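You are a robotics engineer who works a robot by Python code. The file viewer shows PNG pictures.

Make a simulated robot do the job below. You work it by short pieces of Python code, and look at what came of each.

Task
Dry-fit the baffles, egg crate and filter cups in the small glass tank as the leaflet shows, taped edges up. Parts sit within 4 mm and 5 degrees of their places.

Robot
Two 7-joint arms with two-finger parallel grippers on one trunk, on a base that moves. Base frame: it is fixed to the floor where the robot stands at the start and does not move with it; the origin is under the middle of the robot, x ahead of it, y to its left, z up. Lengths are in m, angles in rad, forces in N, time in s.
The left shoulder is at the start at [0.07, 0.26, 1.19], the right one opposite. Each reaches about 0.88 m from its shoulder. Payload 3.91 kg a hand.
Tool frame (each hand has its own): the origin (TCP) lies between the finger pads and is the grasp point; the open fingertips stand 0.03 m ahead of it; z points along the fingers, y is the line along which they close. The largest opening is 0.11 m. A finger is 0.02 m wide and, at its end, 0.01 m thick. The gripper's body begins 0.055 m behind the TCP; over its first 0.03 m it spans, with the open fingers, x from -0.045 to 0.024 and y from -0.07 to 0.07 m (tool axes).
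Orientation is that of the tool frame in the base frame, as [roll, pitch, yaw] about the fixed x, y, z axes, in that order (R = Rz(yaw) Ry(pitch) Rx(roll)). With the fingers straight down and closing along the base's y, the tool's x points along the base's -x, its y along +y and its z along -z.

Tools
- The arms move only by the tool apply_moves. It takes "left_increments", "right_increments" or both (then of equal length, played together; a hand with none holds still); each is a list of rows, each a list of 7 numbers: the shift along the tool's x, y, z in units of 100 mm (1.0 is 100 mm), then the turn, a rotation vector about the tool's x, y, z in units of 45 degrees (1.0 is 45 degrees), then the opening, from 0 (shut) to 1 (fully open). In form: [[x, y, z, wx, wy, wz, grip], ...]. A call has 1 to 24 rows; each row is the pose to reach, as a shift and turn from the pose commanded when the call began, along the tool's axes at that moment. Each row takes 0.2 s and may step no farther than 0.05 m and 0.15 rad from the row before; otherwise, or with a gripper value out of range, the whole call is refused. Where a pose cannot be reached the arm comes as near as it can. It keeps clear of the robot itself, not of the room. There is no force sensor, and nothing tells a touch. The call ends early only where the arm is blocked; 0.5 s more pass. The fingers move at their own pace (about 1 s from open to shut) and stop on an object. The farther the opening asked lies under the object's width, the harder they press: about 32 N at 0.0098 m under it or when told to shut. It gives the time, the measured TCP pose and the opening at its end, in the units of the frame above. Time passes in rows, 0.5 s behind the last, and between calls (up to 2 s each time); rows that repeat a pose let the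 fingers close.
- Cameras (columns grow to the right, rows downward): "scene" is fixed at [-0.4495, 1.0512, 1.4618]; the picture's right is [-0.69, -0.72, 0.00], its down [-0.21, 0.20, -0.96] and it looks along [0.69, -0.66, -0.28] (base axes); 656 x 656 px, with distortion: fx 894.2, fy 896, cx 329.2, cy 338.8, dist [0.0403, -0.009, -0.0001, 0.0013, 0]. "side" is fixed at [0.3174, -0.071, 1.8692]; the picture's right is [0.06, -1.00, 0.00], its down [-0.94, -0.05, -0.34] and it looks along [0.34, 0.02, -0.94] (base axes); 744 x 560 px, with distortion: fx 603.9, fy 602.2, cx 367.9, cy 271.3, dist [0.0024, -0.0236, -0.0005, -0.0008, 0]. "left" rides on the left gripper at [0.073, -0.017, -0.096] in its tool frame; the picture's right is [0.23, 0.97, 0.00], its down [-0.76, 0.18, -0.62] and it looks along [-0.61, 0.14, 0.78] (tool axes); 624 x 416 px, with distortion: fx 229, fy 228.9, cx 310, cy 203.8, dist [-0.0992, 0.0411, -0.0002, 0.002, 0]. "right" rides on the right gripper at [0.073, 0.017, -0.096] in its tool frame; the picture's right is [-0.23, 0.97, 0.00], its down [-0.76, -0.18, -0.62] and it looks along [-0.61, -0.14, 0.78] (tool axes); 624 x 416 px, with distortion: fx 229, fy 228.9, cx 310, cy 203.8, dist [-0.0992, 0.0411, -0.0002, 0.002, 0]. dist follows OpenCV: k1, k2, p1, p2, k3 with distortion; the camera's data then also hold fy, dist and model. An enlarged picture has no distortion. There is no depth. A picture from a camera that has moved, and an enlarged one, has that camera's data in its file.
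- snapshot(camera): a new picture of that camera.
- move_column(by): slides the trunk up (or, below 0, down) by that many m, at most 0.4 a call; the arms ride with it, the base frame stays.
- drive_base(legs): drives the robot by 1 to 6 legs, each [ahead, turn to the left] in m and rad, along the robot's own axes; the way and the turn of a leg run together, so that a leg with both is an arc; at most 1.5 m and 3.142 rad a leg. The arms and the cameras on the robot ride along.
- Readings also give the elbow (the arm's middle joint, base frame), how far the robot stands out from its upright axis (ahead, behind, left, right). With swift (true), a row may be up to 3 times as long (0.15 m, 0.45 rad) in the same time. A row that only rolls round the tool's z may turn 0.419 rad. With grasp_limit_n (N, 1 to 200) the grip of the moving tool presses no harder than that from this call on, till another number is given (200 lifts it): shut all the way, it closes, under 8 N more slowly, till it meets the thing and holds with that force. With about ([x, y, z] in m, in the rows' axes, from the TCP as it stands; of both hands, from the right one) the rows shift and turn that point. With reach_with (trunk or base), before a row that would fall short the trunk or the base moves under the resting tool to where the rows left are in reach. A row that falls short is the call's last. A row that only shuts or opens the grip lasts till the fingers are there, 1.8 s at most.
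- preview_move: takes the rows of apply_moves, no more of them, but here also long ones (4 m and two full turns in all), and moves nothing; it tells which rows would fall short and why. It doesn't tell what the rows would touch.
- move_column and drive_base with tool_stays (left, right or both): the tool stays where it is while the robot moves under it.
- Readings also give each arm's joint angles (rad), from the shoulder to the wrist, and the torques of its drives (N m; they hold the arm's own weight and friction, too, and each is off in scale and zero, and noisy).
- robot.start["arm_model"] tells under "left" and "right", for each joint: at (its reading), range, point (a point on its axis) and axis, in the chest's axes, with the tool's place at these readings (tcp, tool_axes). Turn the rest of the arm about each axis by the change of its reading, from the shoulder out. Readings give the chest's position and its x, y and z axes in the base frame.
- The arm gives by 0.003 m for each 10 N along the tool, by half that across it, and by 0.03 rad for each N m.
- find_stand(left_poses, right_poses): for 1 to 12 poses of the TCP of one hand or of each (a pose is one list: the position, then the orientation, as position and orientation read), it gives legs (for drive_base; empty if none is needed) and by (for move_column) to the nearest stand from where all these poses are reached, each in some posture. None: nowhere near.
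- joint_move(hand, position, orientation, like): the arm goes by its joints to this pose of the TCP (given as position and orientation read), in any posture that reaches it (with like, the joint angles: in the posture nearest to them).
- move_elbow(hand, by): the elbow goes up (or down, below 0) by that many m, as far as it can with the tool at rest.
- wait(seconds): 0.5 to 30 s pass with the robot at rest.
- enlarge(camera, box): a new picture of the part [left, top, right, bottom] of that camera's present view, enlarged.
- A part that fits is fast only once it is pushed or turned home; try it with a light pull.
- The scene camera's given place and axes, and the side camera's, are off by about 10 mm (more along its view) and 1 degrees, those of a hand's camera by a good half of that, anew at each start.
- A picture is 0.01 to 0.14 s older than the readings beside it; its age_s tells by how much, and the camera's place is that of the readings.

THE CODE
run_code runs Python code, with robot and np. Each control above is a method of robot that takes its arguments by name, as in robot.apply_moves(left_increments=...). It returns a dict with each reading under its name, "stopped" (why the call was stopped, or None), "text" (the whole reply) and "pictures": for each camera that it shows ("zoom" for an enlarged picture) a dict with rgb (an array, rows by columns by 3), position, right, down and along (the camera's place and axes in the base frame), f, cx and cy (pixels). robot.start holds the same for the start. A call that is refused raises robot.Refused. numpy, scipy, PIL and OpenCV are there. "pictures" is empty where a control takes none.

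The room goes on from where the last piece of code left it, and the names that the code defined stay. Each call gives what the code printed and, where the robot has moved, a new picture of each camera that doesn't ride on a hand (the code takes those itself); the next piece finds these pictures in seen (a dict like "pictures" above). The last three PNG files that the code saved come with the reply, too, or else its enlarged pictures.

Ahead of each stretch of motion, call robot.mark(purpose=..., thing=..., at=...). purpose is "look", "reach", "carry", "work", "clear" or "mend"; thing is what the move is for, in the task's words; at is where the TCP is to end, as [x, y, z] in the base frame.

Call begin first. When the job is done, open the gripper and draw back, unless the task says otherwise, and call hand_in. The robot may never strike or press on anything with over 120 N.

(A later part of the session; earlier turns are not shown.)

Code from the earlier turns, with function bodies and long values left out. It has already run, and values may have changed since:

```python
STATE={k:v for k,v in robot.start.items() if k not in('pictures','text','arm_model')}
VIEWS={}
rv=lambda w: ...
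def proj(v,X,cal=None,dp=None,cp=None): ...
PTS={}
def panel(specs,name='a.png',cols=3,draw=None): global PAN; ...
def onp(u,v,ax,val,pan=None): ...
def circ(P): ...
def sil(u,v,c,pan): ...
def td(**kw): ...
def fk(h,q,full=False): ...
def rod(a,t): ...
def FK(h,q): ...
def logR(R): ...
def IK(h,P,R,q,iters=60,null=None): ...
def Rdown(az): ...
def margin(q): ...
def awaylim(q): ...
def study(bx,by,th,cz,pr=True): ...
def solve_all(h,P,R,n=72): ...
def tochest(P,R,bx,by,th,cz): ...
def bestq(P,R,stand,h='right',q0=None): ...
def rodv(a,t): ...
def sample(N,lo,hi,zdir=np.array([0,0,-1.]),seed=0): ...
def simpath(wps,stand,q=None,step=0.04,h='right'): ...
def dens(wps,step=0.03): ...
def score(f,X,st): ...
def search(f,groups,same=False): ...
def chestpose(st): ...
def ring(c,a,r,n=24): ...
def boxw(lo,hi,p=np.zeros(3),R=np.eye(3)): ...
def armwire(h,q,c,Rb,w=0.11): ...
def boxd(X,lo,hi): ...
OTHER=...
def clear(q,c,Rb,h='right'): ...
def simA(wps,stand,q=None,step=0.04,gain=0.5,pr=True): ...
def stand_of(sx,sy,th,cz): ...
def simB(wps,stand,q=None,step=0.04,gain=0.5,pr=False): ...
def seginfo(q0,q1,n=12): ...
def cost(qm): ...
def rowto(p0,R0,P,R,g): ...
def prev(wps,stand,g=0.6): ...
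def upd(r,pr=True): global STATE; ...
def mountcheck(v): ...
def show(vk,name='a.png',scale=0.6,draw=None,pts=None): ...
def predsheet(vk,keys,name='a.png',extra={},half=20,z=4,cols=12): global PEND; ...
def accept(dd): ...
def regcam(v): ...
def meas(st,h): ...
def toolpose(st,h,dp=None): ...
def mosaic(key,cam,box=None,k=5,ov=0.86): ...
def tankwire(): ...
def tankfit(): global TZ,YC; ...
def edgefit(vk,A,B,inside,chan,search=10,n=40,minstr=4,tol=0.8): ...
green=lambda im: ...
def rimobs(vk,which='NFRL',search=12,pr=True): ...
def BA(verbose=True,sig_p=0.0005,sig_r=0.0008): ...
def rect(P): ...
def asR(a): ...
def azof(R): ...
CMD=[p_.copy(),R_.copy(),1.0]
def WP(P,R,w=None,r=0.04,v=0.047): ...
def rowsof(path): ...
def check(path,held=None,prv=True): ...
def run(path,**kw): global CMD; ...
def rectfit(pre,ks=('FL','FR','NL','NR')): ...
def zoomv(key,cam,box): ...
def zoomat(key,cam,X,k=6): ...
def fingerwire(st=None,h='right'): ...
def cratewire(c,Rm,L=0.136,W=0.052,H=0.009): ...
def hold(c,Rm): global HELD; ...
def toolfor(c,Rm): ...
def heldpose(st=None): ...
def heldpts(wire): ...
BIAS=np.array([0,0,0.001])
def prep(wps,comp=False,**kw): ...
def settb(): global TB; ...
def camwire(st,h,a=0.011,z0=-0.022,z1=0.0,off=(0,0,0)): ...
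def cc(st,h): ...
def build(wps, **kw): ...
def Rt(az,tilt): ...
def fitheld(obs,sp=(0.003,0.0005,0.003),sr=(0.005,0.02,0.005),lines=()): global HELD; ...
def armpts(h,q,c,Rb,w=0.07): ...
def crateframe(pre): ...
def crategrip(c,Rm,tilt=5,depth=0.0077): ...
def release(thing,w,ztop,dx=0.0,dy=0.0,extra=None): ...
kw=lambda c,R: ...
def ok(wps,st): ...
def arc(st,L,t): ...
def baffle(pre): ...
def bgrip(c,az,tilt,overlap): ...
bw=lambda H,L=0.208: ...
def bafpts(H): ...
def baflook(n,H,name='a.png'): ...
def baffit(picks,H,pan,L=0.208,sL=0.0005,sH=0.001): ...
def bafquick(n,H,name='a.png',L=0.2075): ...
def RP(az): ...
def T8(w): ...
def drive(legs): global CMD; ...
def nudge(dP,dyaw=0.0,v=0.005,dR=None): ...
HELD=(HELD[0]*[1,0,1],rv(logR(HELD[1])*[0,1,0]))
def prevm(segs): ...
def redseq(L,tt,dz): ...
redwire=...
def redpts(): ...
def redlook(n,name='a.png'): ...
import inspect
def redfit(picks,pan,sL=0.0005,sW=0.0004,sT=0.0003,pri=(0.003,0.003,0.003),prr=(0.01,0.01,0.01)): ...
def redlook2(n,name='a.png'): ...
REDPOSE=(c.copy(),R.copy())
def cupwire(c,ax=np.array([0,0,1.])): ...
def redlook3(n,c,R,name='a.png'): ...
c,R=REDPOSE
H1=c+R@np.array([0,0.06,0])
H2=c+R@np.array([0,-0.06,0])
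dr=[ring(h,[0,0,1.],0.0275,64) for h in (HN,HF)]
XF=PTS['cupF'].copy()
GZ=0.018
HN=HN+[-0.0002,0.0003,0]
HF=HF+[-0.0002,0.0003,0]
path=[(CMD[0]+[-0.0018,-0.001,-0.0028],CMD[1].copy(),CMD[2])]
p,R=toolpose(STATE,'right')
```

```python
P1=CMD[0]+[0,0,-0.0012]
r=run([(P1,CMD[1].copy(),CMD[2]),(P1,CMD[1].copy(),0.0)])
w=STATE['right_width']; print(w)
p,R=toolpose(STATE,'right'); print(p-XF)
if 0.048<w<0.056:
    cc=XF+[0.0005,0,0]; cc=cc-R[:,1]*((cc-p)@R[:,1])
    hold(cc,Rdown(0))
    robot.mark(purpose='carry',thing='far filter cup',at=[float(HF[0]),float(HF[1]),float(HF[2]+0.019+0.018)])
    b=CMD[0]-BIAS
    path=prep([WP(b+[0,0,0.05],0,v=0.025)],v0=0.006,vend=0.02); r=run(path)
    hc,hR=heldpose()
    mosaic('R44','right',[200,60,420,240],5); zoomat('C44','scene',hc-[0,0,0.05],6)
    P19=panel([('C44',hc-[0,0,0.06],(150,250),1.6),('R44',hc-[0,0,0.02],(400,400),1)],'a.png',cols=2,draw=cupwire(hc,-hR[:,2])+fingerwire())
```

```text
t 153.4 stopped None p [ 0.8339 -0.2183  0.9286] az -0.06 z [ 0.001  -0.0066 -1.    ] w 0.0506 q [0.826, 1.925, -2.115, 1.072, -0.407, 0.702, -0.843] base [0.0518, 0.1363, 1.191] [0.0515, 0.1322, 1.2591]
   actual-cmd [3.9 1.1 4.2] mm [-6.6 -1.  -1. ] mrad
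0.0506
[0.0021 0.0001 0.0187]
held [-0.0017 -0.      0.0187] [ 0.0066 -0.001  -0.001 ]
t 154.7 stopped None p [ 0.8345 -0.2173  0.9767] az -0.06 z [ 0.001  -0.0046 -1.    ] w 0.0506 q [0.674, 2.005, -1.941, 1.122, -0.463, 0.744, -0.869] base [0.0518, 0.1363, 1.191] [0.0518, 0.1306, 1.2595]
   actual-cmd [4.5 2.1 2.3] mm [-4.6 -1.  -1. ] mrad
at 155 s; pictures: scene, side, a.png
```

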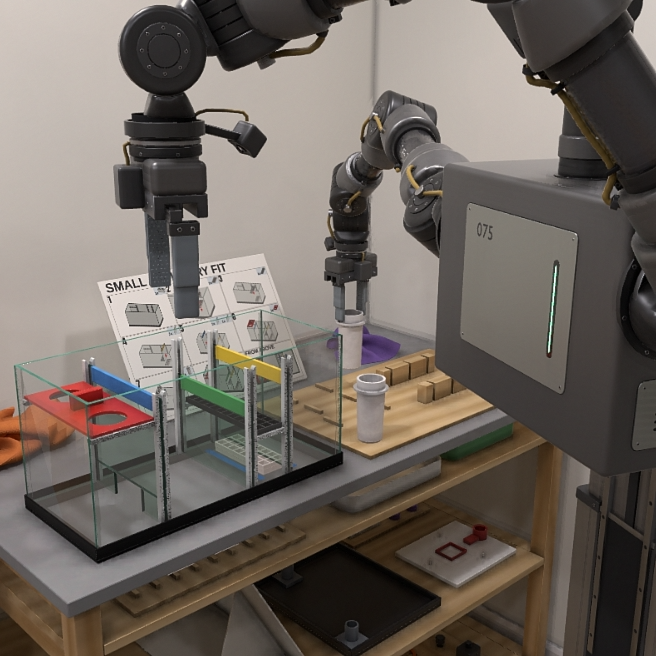

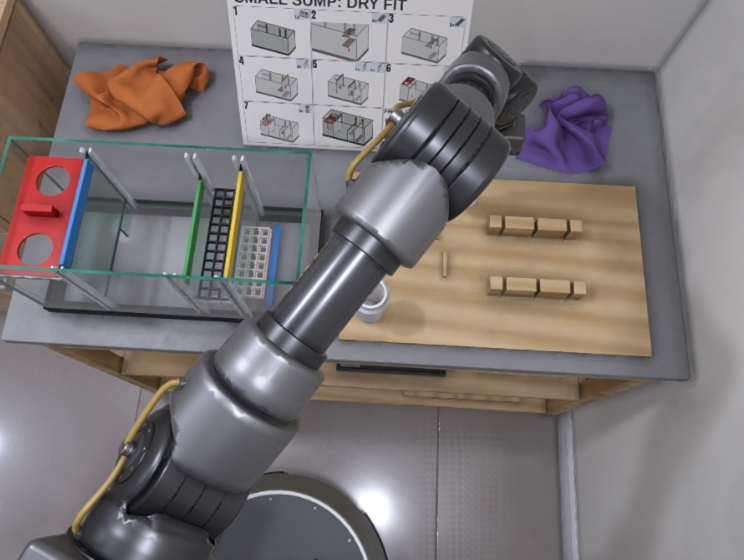

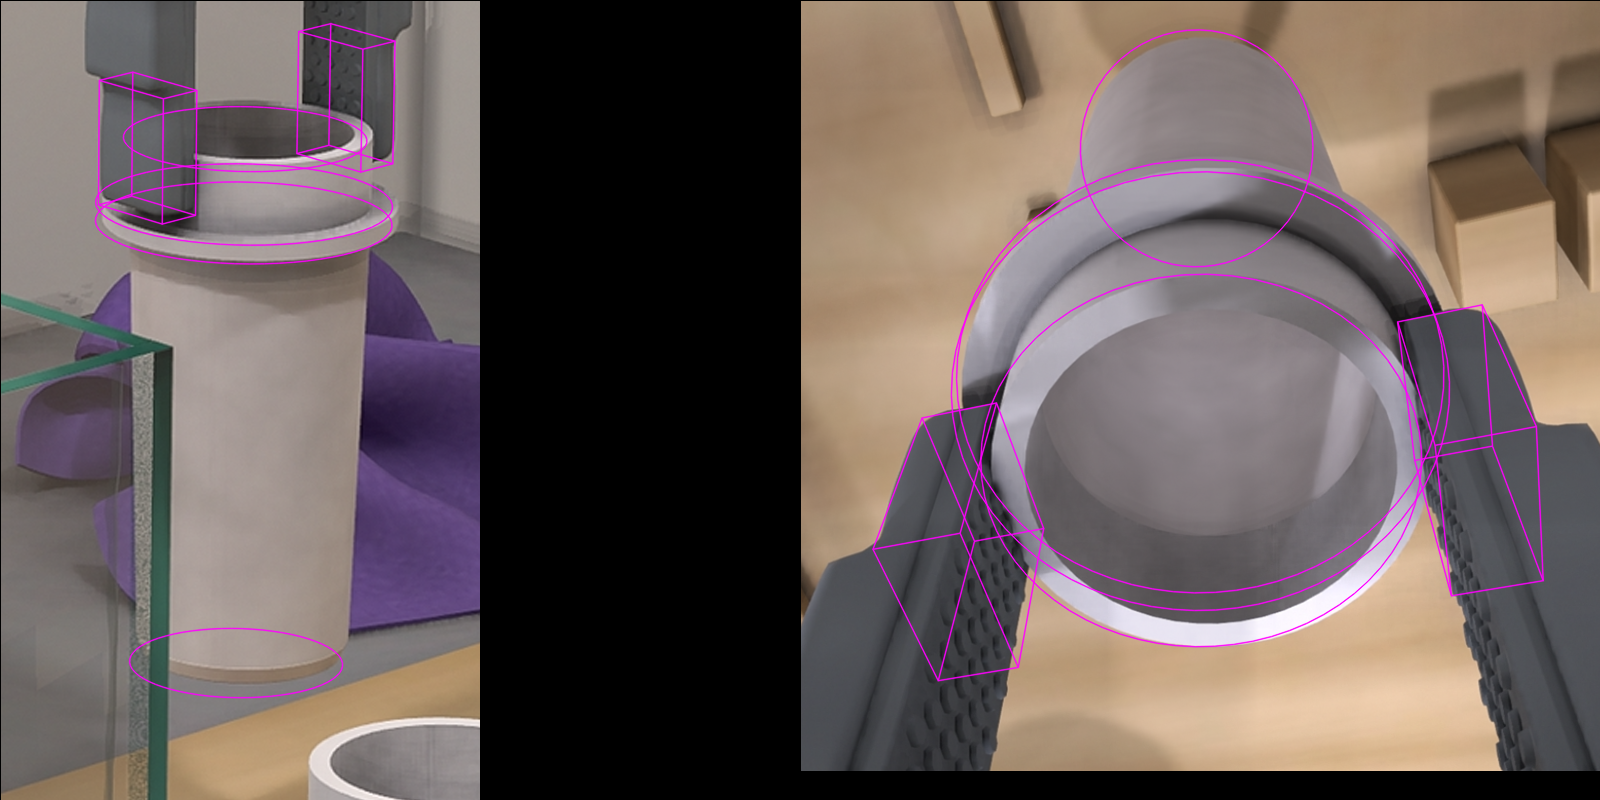

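```python
HELD=(HELD[0]+np.array([0.0003,0.0012,-0.0003]),HELD[1])
def cuppts():
    c,R=HELD; ax=R[:,2]
    return np.concatenate([ring(c+ax*z,ax,r,16) for z,r in ((0.0,0.0266),(0.017,0.0325),(0.05,0.026),(0.085,0.025),(0.119,0.0237))])
BIAS=np.array([-0.002,-0.0013,-0.001])
Pt,Rtgt=toolfor(HF+[0,0,0.119+0.010],Rdown(0)); print(Pt,logR(Rtgt@Rdown(0).T))
Rtgt=rv([0.003,0,0])@Rtgt
b=CMD[0]-BIAS
path=prep([WP((b[0]-0.003,b[1]+0.02,1.09),0,r=0.06),WP((0.80,-0.04,1.18),0,r=0.08),WP((Pt[0],Pt[1],1.185),Rtgt,r=0.035),WP(Pt,Rtgt,v=0.025)],v0=0.012,vend=0.006)
ok=check(path,cuppts()); print(ok)
print(np.round([p[0] for p in path],3))
```

```text
[0.7549 0.469  1.1169] [-0.0066 -0.001  -0.001 ]
rows 22 arm (0.151, 'body', 'tank', [0.753, 0.468, 1.116]) fingers/load (0.0212, 'tank', [0.753, 0.468, 1.116]) q [-0.84  2.56  0.2   1.3  -0.82  0.79  0.22]
every row is in reach
True
[[ 0.829 -0.216  0.993]
 [ 0.829 -0.211  1.024]
 [ 0.827 -0.198  1.066]
 [ 0.822 -0.171  1.102]
 [ 0.815 -0.133  1.127]
 [ 0.808 -0.093  1.149]
 [ 0.801 -0.051  1.166]
 [ 0.795 -0.006  1.176]
 [ 0.791  0.039  1.18 ]
 [ 0.787  0.085  1.18 ]
 [ 0.783  0.131  1.181]
 [ 0.779  0.177  1.181]
 [ 0.775  0.223  1.182]
 [ 0.771  0.269  1.182]
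 [ 0.766  0.314  1.182]
 [ 0.762  0.36   1.183]
 [ 0.758  0.405  1.183]
 [ 0.755  0.441  1.183]
 [ 0.753  0.463  1.17 ]
 [ 0.753  0.468  1.146]
 [ 0.753  0.468  1.126]
 [ 0.753  0.468  1.116]]
at 155 s; pictures: scene, side
```

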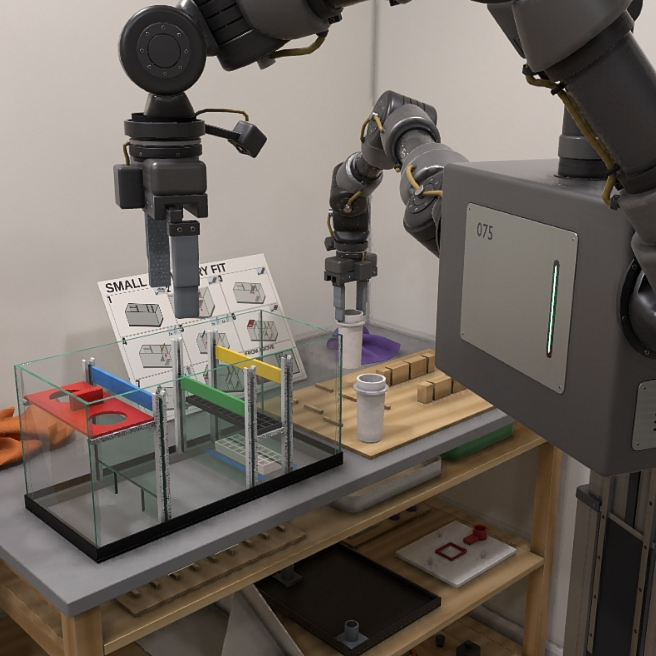

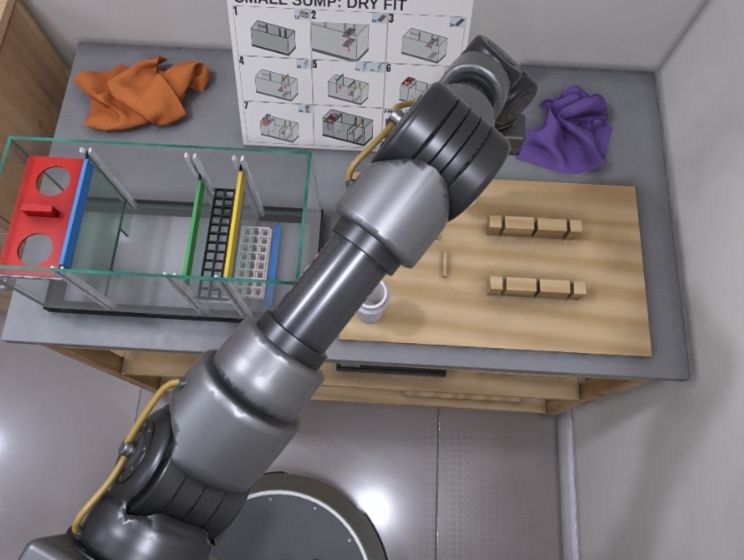

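```python
r=run(path)
def cupwire(c,ax=np.array([0,0,1.])):
    ax=np.array(ax,float)
    return [ring(c,ax,0.0266,64),ring(c-ax*0.015,ax,0.0325,64),ring(c-ax*0.0193,ax,0.0325,64),ring(c-ax*0.116,ax,0.0232,64),ring(c-ax*0.119,ax,0.022,64)]
def cuplook(n,H,name='a.png'):
    hc,hR=heldpose(); bt=hc+hR[:,2]*0.117
    print('top-hole',hc-H,'bottom-hole',bt-H)
    zoomat(f'Ct{n}','scene',hc-[0,0,0.015],6); zoomat(f'Cb{n}','scene',bt,6); zoomat(f'Sb{n}','side',bt,6); mosaic(f'R{n}','right',[200,40,420,240],5)
    return panel([(f'Ct{n}',hc-[0,0,0.012],(170,130),2),(f'Cb{n}',bt,(170,130),2),(f'Sb{n}',bt+[0,0,0.01],(170,130),2),(f'R{n}',bt+[0,0,0.04],(340,260),1)],name,cols=2,draw=cupwire(hc,-hR[:,2])+[(ring(H,[0,0,1.],0.0277,64),(0,255,255))])
P20=cuplook(45,HF)
```

```text
t 159.5 stopped None p [0.7546 0.4718 1.1179] az -0.06 z [ 0.001  -0.0046 -1.    ] w 0.0506 q [-0.887, 2.508, 0.368, 1.236, -1.025, 0.738, 0.096] base [0.0518, 0.1363, 1.191] [0.0514, 0.1323, 1.2587]
   actual-cmd [1.7 4.1 2. ] mm [-1. -0.  0.] mrad
top-hole [-0.0003  0.0028  0.13  ] bottom-hole [-0.0003  0.003   0.013 ]
at 159 s; pictures: scene, side, a.png
```

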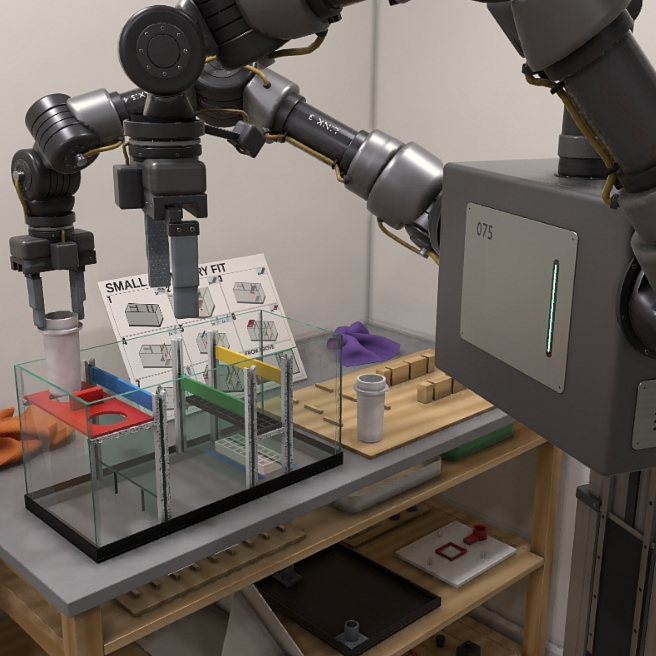

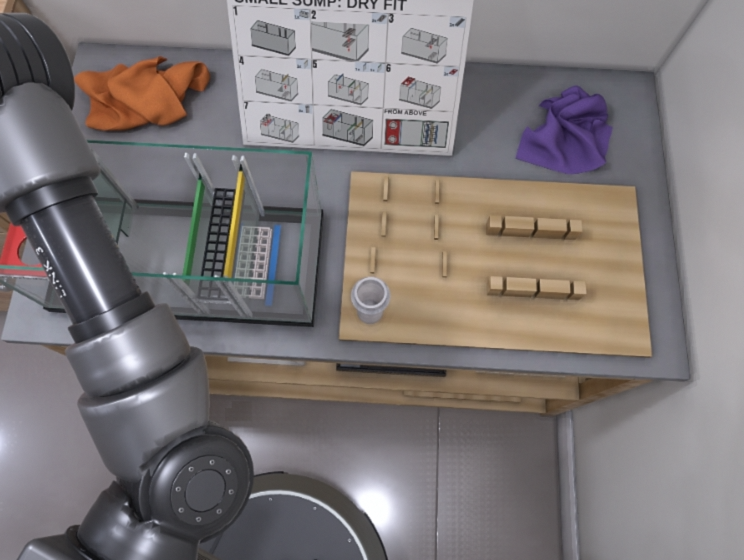

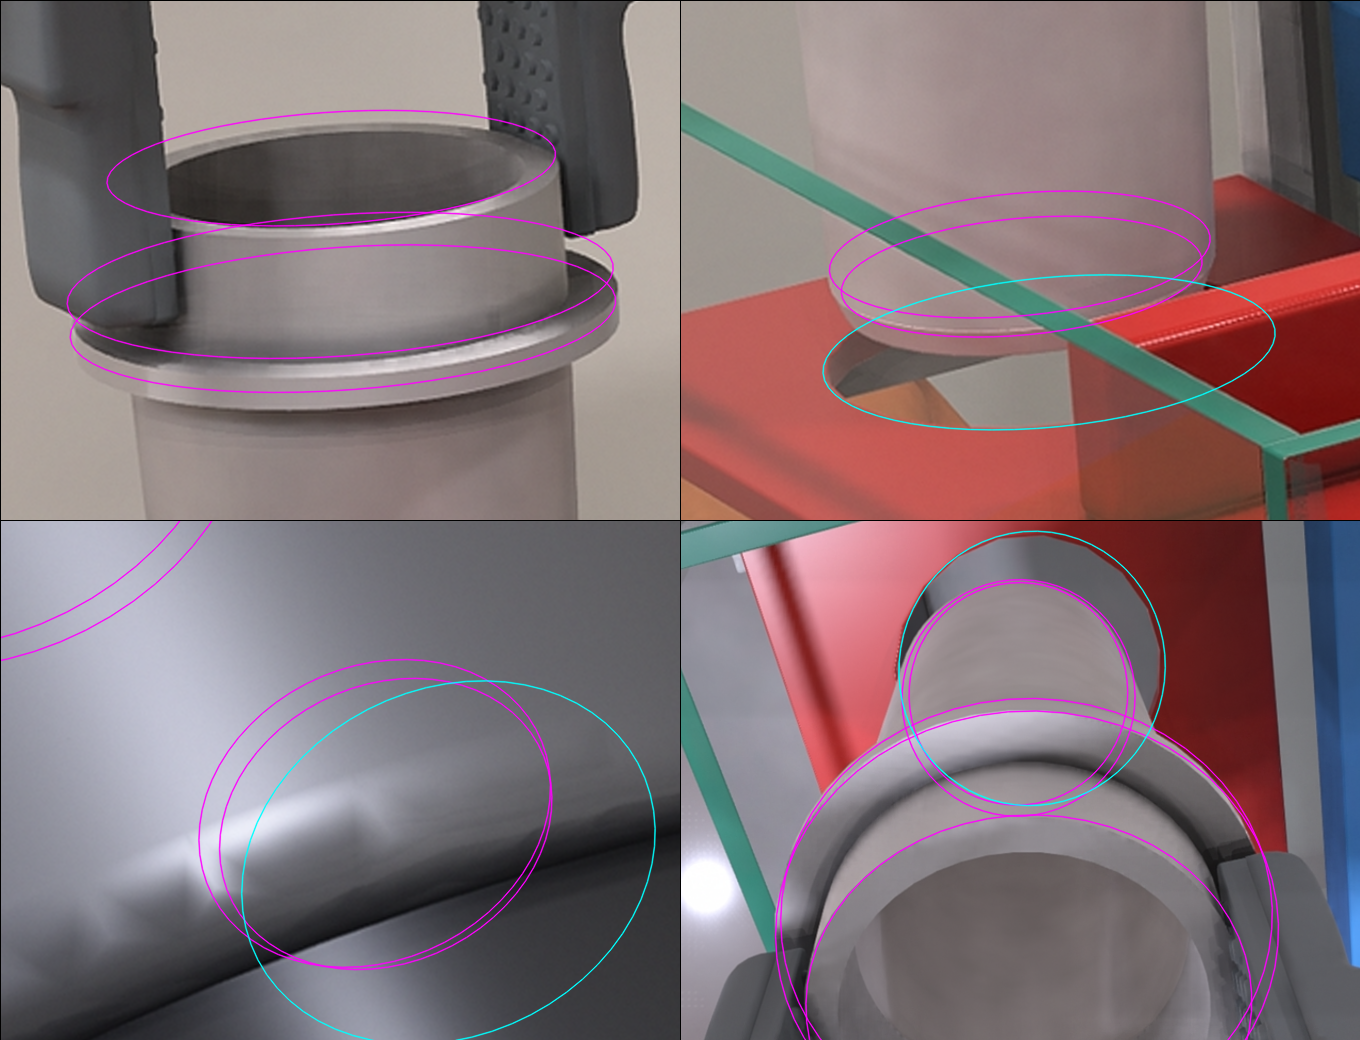

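```python
b=CMD[0].copy(); R0=CMD[1].copy()
path=[(b+[0,dy,z],R0,0.0) for dy,z in ((-0.0008,-0.005),(-0.0008,-0.015),(-0.0008,-0.032),(-0.0008,-0.052),(-0.0008,-0.070),(-0.0008,-0.080))]
r=run(path)
def cuplook2(n,H,name='a.png'):
    hc,hR=heldpose(); bt=hc+hR[:,2]*0.117
    print('top-hole',hc-H,'bottom-hole',bt-H,'torques',STATE['right_joint torques'])
    zoomat(f'Ct{n}','scene',(hc+H)/2,6); zoomat(f'Cb{n}','scene',bt,6); zoomat(f'Sb{n}','side',H,6); mosaic(f'R{n}','right',[200,40,420,240],5)
    return panel([(f'Ct{n}',(hc+H)/2,(190,190),1.8),(f'Cb{n}',bt,(190,190),1.8),(f'Sb{n}',H,(190,190),1.8),(f'R{n}',(hc+H)/2,(342,342),1)],name,cols=2,draw=cupwire(hc,-hR[:,2])+[(ring(H,[0,0,1.],0.0277,64),(0,255,255))])
P21=cuplook2(46,HF)
```

```text
t 161.1 stopped None p [0.7544 0.4695 1.0359] az -0.06 z [ 0.002  -0.0046 -1.    ] w 0.0506 q [-1.03, 2.454, 0.41, 1.272, -0.909, 0.609, 0.166] base [0.0518, 0.1363, 1.191] [0.0512, 0.1321, 1.2587]
   actual-cmd [1.5 2.6 0. ] mm [-1. -1.  0.] mrad
top-hole [-0.0005  0.0005  0.048 ] bottom-hole [-0.0004  0.0007 -0.069 ] torques [27.12, 3.43, 6.99, -2.28, 0.32, 0.06, 0.01]
at 161 s; pictures: scene, side, a.png
```

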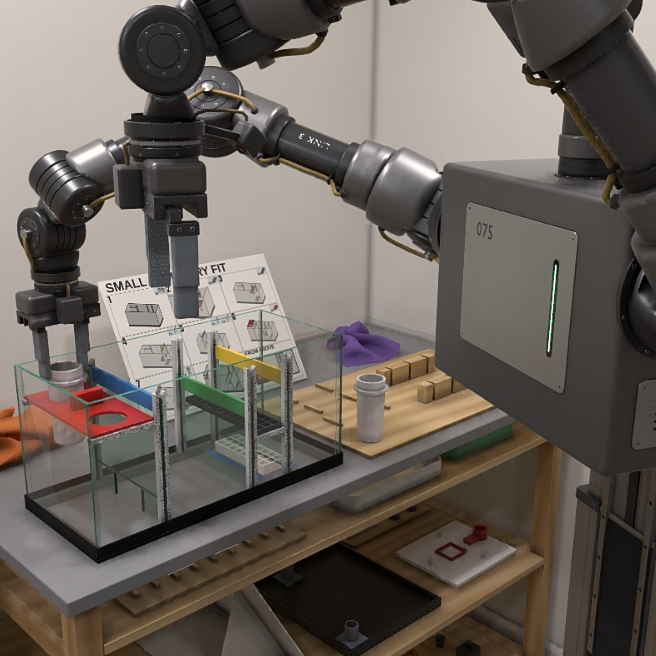

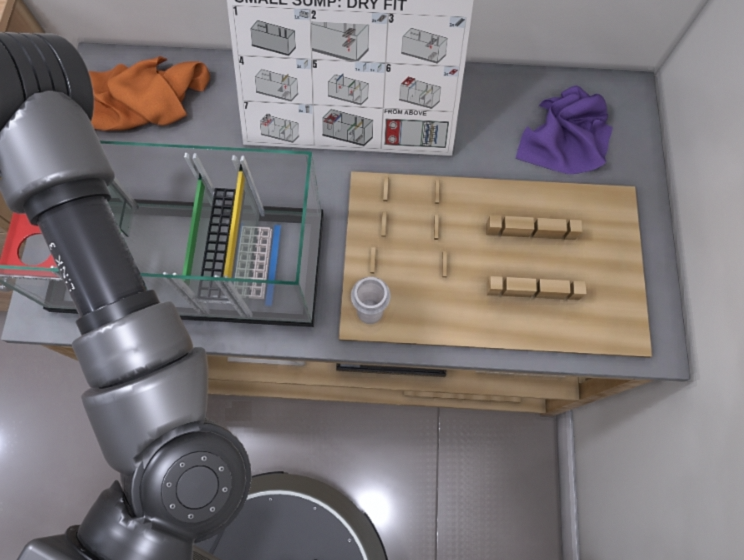

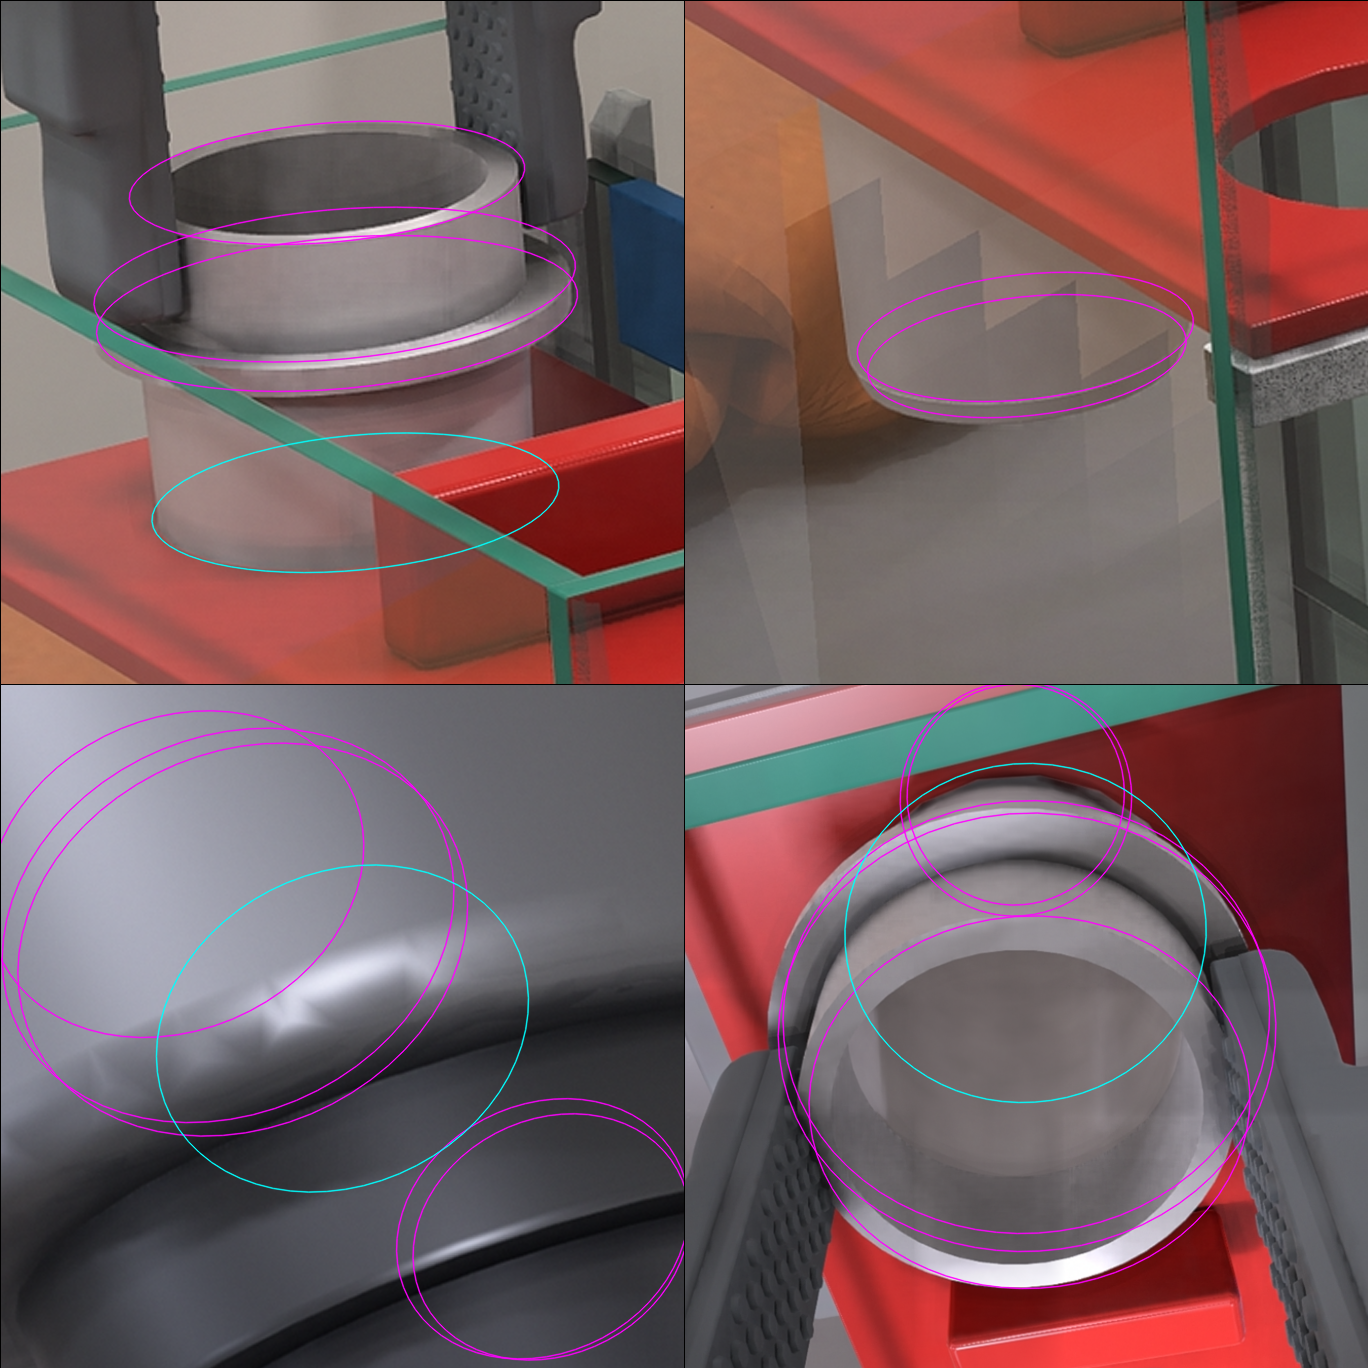

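```python
hc,hR=heldpose()
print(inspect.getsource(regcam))
zoomv('Rz46','right',[240,90,400,197])
dr=cupwire(hc,-hR[:,2])+[(ring(HF,[0,0,1.],0.0277,64),(0,255,255))]+fingerwire()
panel([('R45',np.array(proj(VIEWS['R45'],toolpose(VIEWS['R45']['state'],'right')[0]+[0,0,-0.03])),(342,300),1),('R46',hc-[0,0,0.012],(342,300),1)],'a.png',cols=2,draw=dr)
show('Rz46','b.png',1.5,dr)
```

```text
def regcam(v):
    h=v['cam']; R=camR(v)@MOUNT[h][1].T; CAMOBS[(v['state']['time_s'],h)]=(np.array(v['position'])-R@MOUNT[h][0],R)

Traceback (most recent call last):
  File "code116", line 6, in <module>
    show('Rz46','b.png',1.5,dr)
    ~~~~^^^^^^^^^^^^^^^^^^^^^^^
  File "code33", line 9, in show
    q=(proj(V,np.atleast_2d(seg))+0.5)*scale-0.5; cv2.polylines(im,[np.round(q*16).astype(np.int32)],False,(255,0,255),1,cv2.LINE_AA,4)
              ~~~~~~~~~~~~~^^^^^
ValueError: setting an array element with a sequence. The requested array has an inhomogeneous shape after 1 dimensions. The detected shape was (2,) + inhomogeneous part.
at 161 s; pictures: a.png
```

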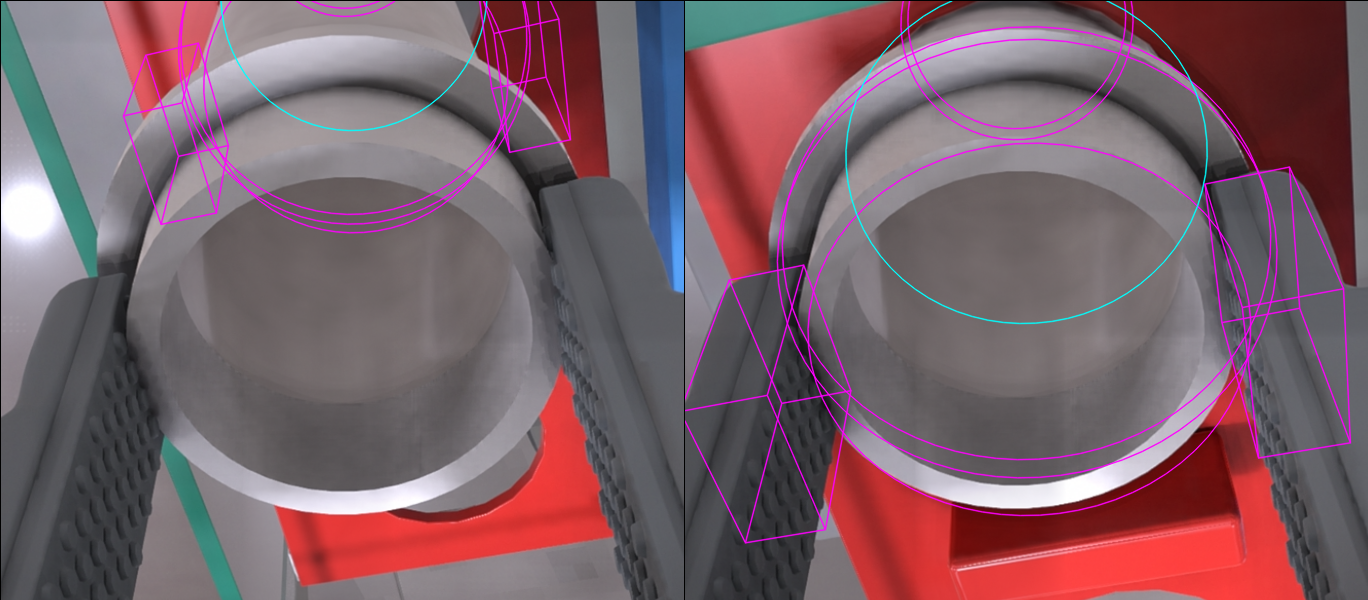

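```python
HELD=(np.array([-0.0016,0.0,0.0186]),HELD[1])
hc,hR=heldpose(); print('top-hole',hc-HF,'at hole',hc+hR[:,2]*0.048-HF)
dr=cupwire(hc,-hR[:,2])+[(ring(HF,[0,0,1.],0.0277,64),(0,255,255))]+fingerwire()
P21=panel([('Ct46',(hc+HF)/2,(190,190),2),('R46',(hc+HF)/2,(380,380),1)],'a.png',cols=2,draw=dr)
```

```text
top-hole [-0.001   0.0019  0.0488] at hole [-0.0009  0.002   0.0008]
at 161 s; pictures: a.png
```

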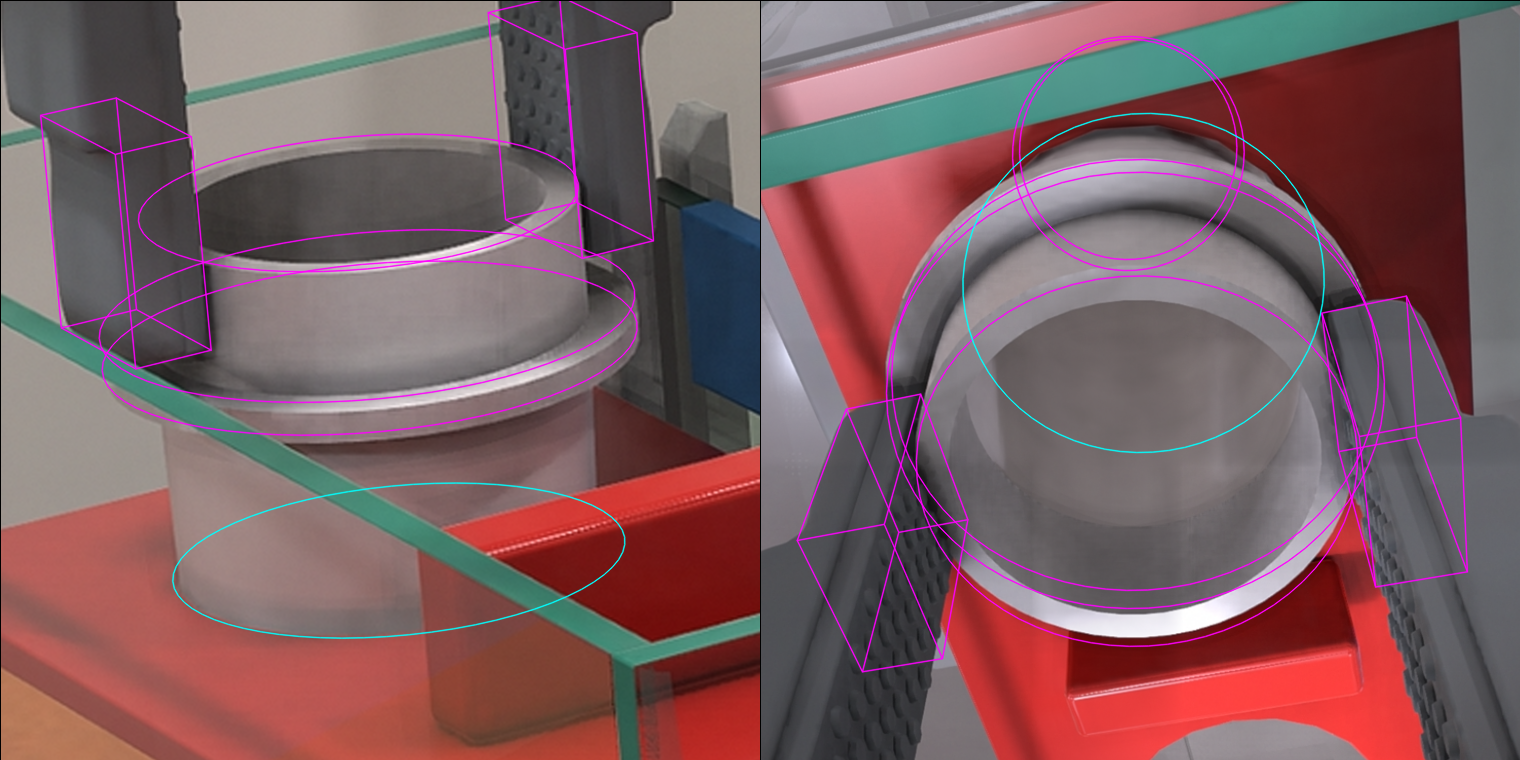

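```python
HELD=(np.array([-0.0006,0.0,0.0188]),HELD[1])
b=CMD[0].copy(); R0=CMD[1].copy()
path=[(b+[-0.0007,-0.0008,z],R0,0.0) for z in (-0.005,-0.015,-0.024,-0.0298)]
r=run(path)
def cuplook3(n,H,name='a.png'):
    zoomat(f'Ct{n}','scene',H+[0,0,0.012],6); mosaic(f'R{n}','right',[200,40,420,240],5); zoomat(f'Sb{n}','side',H,6)
    hc,hR=heldpose(); print('top-hole',hc-H,'torques',STATE['right_joint torques'])
    dr=cupwire(H+[0,0,0.0193])[:3]
    return panel([(f'Ct{n}',H+[0,0,0.012],(190,150),2),(f'R{n}',H+[0,0,0.012],(380,300),1)],name,cols=2,draw=dr)
P22=cuplook3(47,HF)
```

```text
t 162.4 stopped None p [0.7541 0.4675 1.0089] az 0.00 z [ 0.001  -0.0086 -1.    ] w 0.0506 q [-1.084, 2.443, 0.422, 1.276, -0.869, 0.572, 0.187] base [0.0518, 0.1363, 1.191] [0.0505, 0.1319, 1.2591]
   actual-cmd [1.9 1.4 2.8] mm [-5. -0.  1.] mrad
top-hole [-0.0014 -0.0006  0.0215] torques [22.61, 2.68, 5.36, -1.88, 0.47, 0.16, 0.02]
at 162 s; pictures: scene, side, a.png
```

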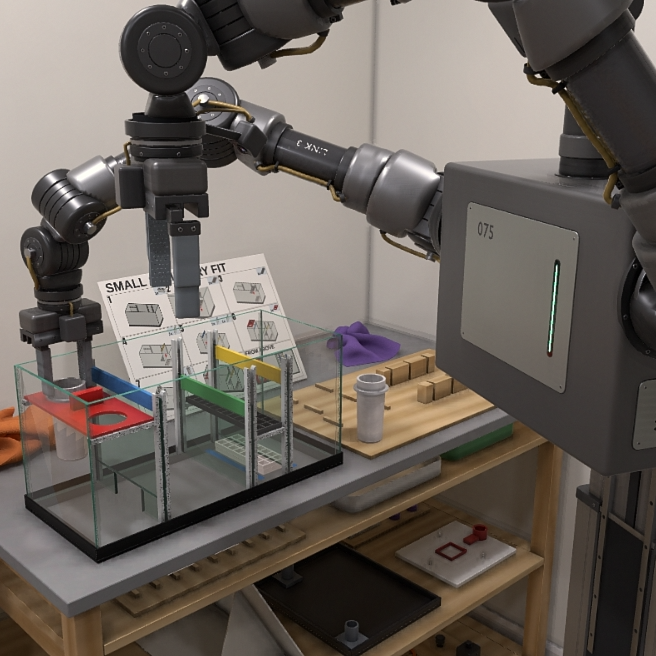

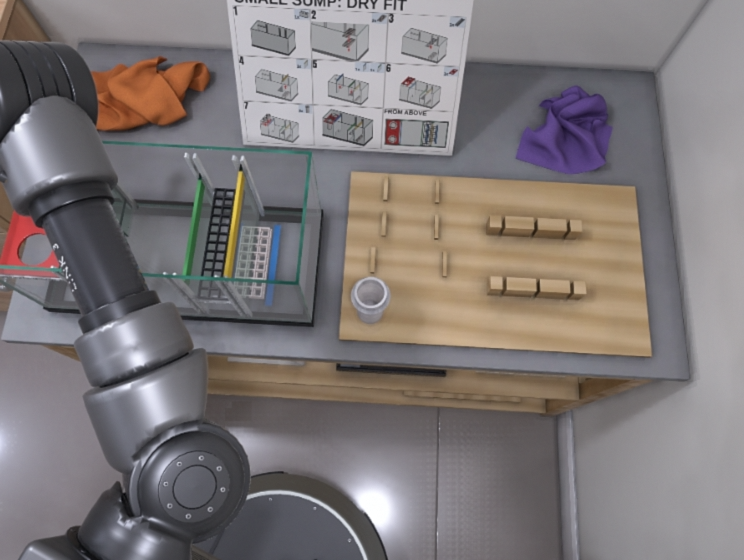

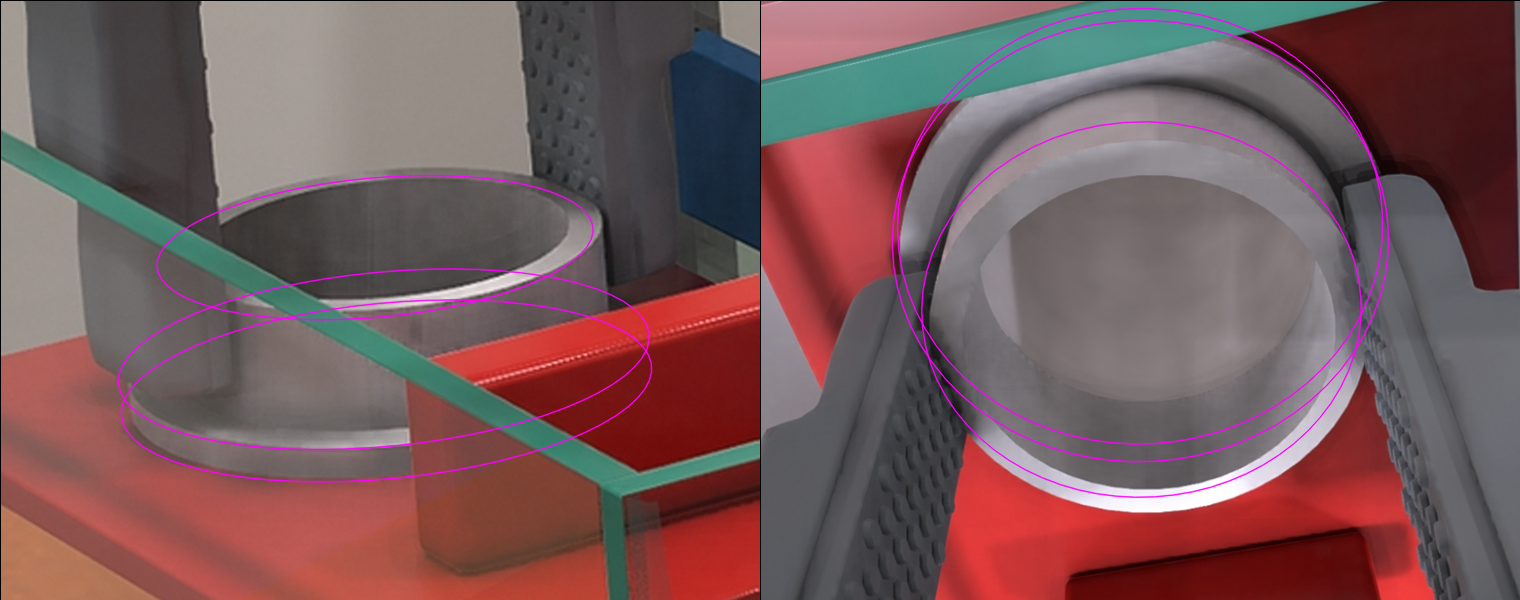

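```python
r=release('far filter cup',0.062,1.085,dx=-0.004,dy=-0.006)
zoomat('Ct48','scene',HF+[0,0,0.012],6); mosaic('R48','right',[160,20,460,240],4); zoomat('Cb48','scene',HF-[0,0,0.09],6)
dr=cupwire(HF+[0,0,0.0193])+redwire(*REDPOSE)
P23=panel([('Ct48',HF+[0,0,0.012],(190,150),2),('Cb48',HF-[0,0,0.09],(190,150),2),('R48',HF+[0,0,0.012],(380,300),1)],'a.png',cols=2,draw=dr)
XN=PTS['cupN'].copy(); OTHER.pop('cupN',None)
BIAS=np.array([-0.002,-0.001,-0.002])
path=prep([WP((XN[0]+0.012,XN[1]+0.04,1.085),0,w=0.076,r=0.06),WP((XN[0],XN[1],1.0),0,r=0.04),WP((XN[0],XN[1],XN[2]+0.0175),0,v=0.03)],v0=0.015,vend=0.006)
print(check(path)); print(np.round([np.r_[p[0],p[2]] for p in path],3))
```

```text
t 164.3 stopped None p [0.7503 0.4604 1.0856] az 0.00 z [-0.001  -0.0106 -0.9999] w 0.0624 q [-0.906, 2.466, 0.372, 1.314, -0.97, 0.663, 0.148] base [0.0518, 0.1363, 1.191] [0.0522, 0.1324, 1.26]
   actual-cmd [2.1 0.3 1.6] mm [-7.  2.  1.] mrad
rows 17 arm (0.048, 'body', 'tank', [0.612, -0.06, 0.956]) fingers/load (0.0286, 'tank', [0.62, -0.034, 1.051]) q [ 1.08  2.28 -1.92  2.23 -0.8  -0.14 -0.56]
every row is in reach
True
[[ 0.743  0.439  1.084  0.691]
 [ 0.734  0.405  1.084  0.691]
 [ 0.722  0.36   1.084  0.691]
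 [ 0.711  0.315  1.084  0.691]
 [ 0.699  0.27   1.084  0.691]
 [ 0.687  0.225  1.084  0.691]
 [ 0.676  0.18   1.083  0.691]
 [ 0.664  0.135  1.083  0.691]
 [ 0.653  0.09   1.083  0.691]
 [ 0.641  0.045  1.083  0.691]
 [ 0.629  0.001  1.079  0.691]
 [ 0.62  -0.034  1.051  0.691]
 [ 0.615 -0.05   1.015  0.691]
 [ 0.613 -0.058  0.985  0.691]
 [ 0.612 -0.06   0.956  0.691]
 [ 0.612 -0.06   0.936  0.691]
 [ 0.612 -0.06   0.925  0.691]]
at 164 s; pictures: scene, side, a.png
```

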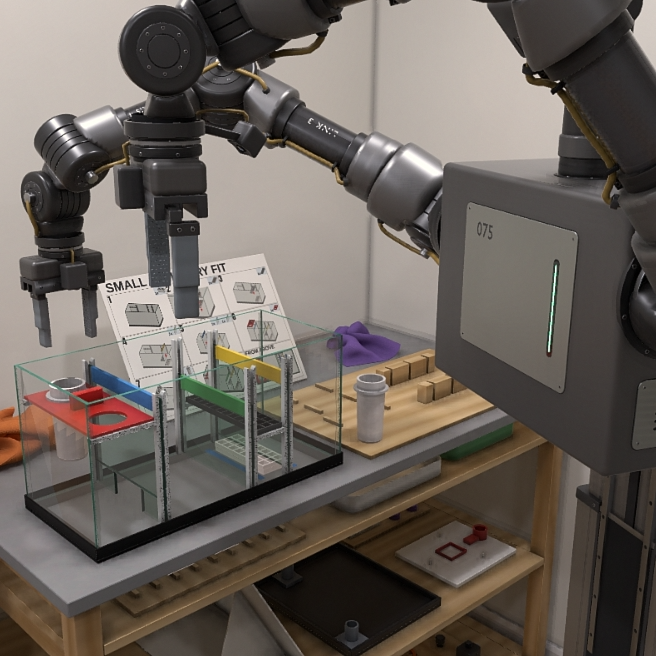

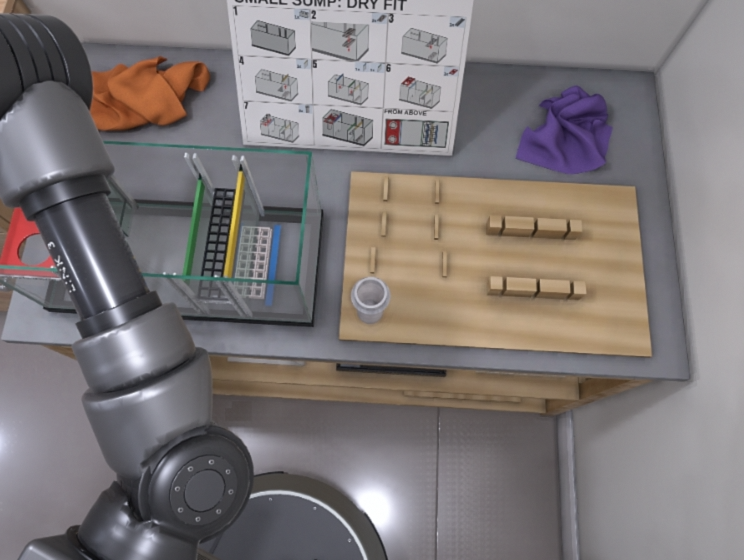

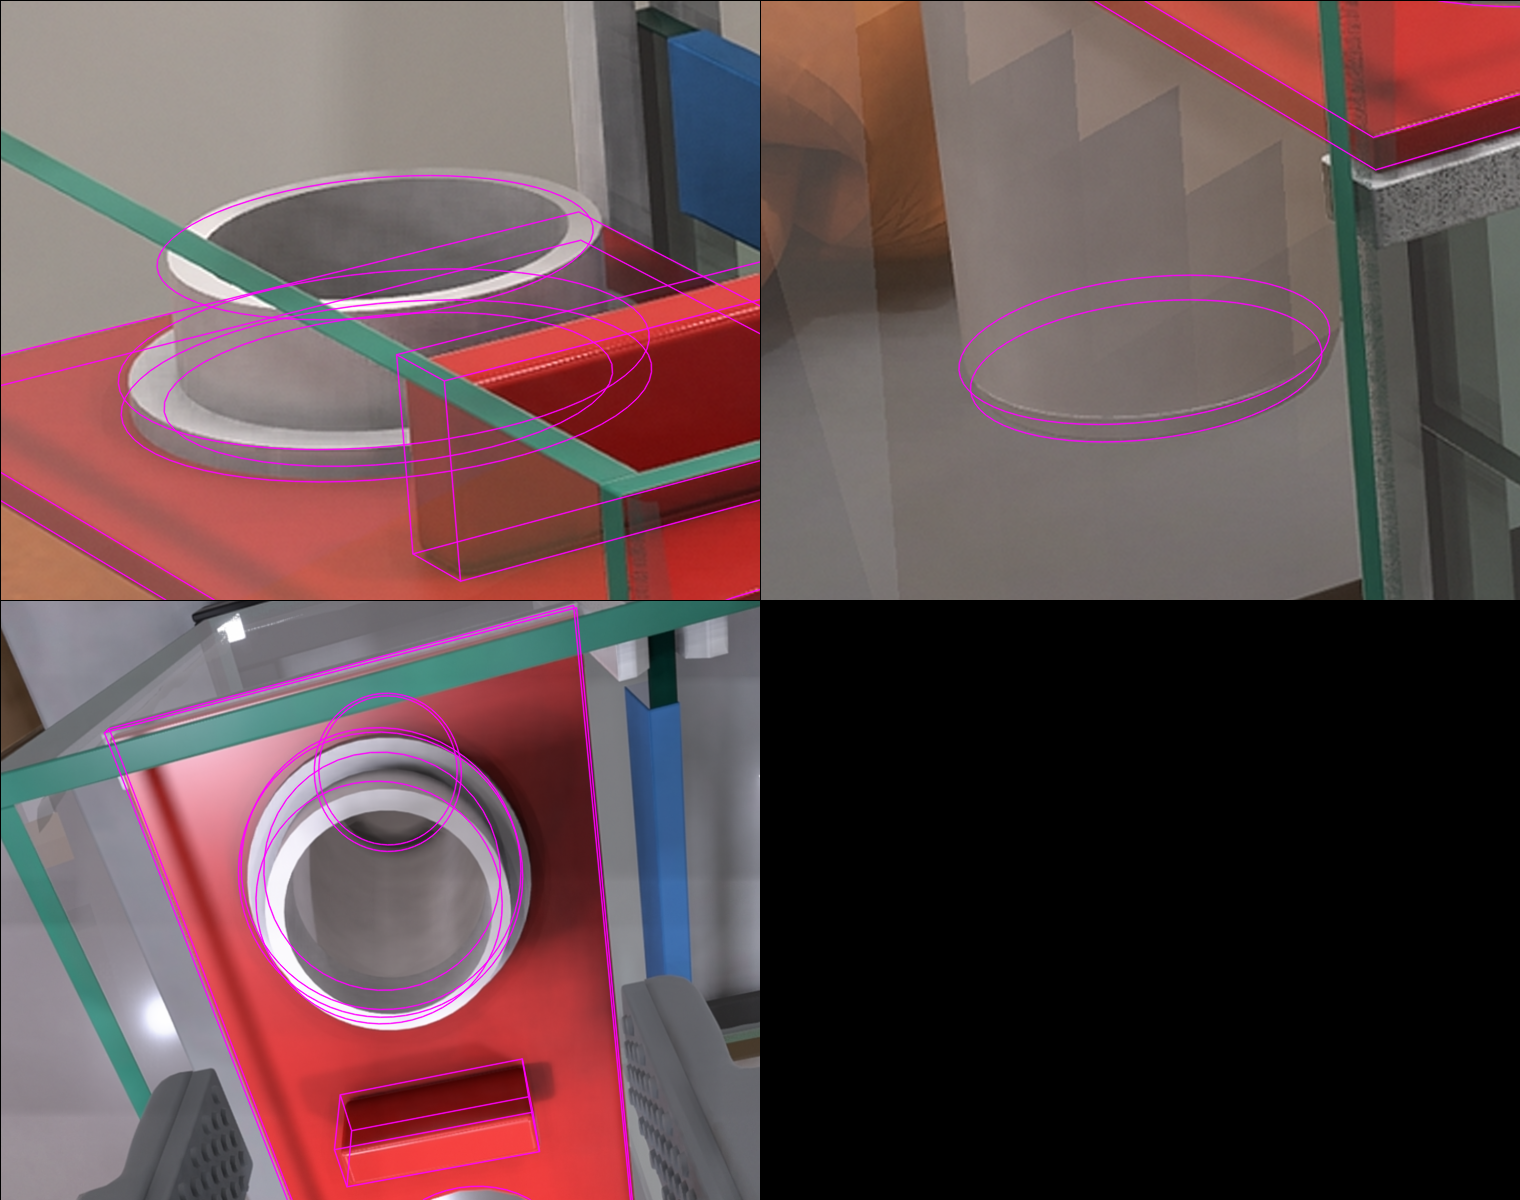

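```python
robot.mark(purpose='reach',thing='near filter cup',at=[float(XN[0]),float(XN[1]),float(XN[2]+0.018)])
r=run(path)
mosaic('R49','right',[200,80,420,240],5); zoomat('C49','scene',XN,6)
p,R=toolpose(STATE,'right'); print(p-XN)
P24=panel([('C49',XN,(180,150),2.2),('R49',XN,(396,330),1)],'a.png',cols=2,draw=cupwire(XN)+fingerwire())
```

```text
t 168.1 stopped None p [ 0.6147 -0.0583  0.9278] az -0.00 z [ 0.003   0.0006 -1.    ] w 0.0756 q [1.073, 2.283, -1.895, 2.225, -0.808, -0.134, -0.552] base [0.0518, 0.1363, 1.191] [0.0521, 0.1331, 1.2593]
   actual-cmd [2.6 1.2 2.8] mm [ 0.6 -3.   0. ] mrad
[ 0.0003 -0.0014  0.0184]
at 168 s; pictures: scene, side, a.png
```

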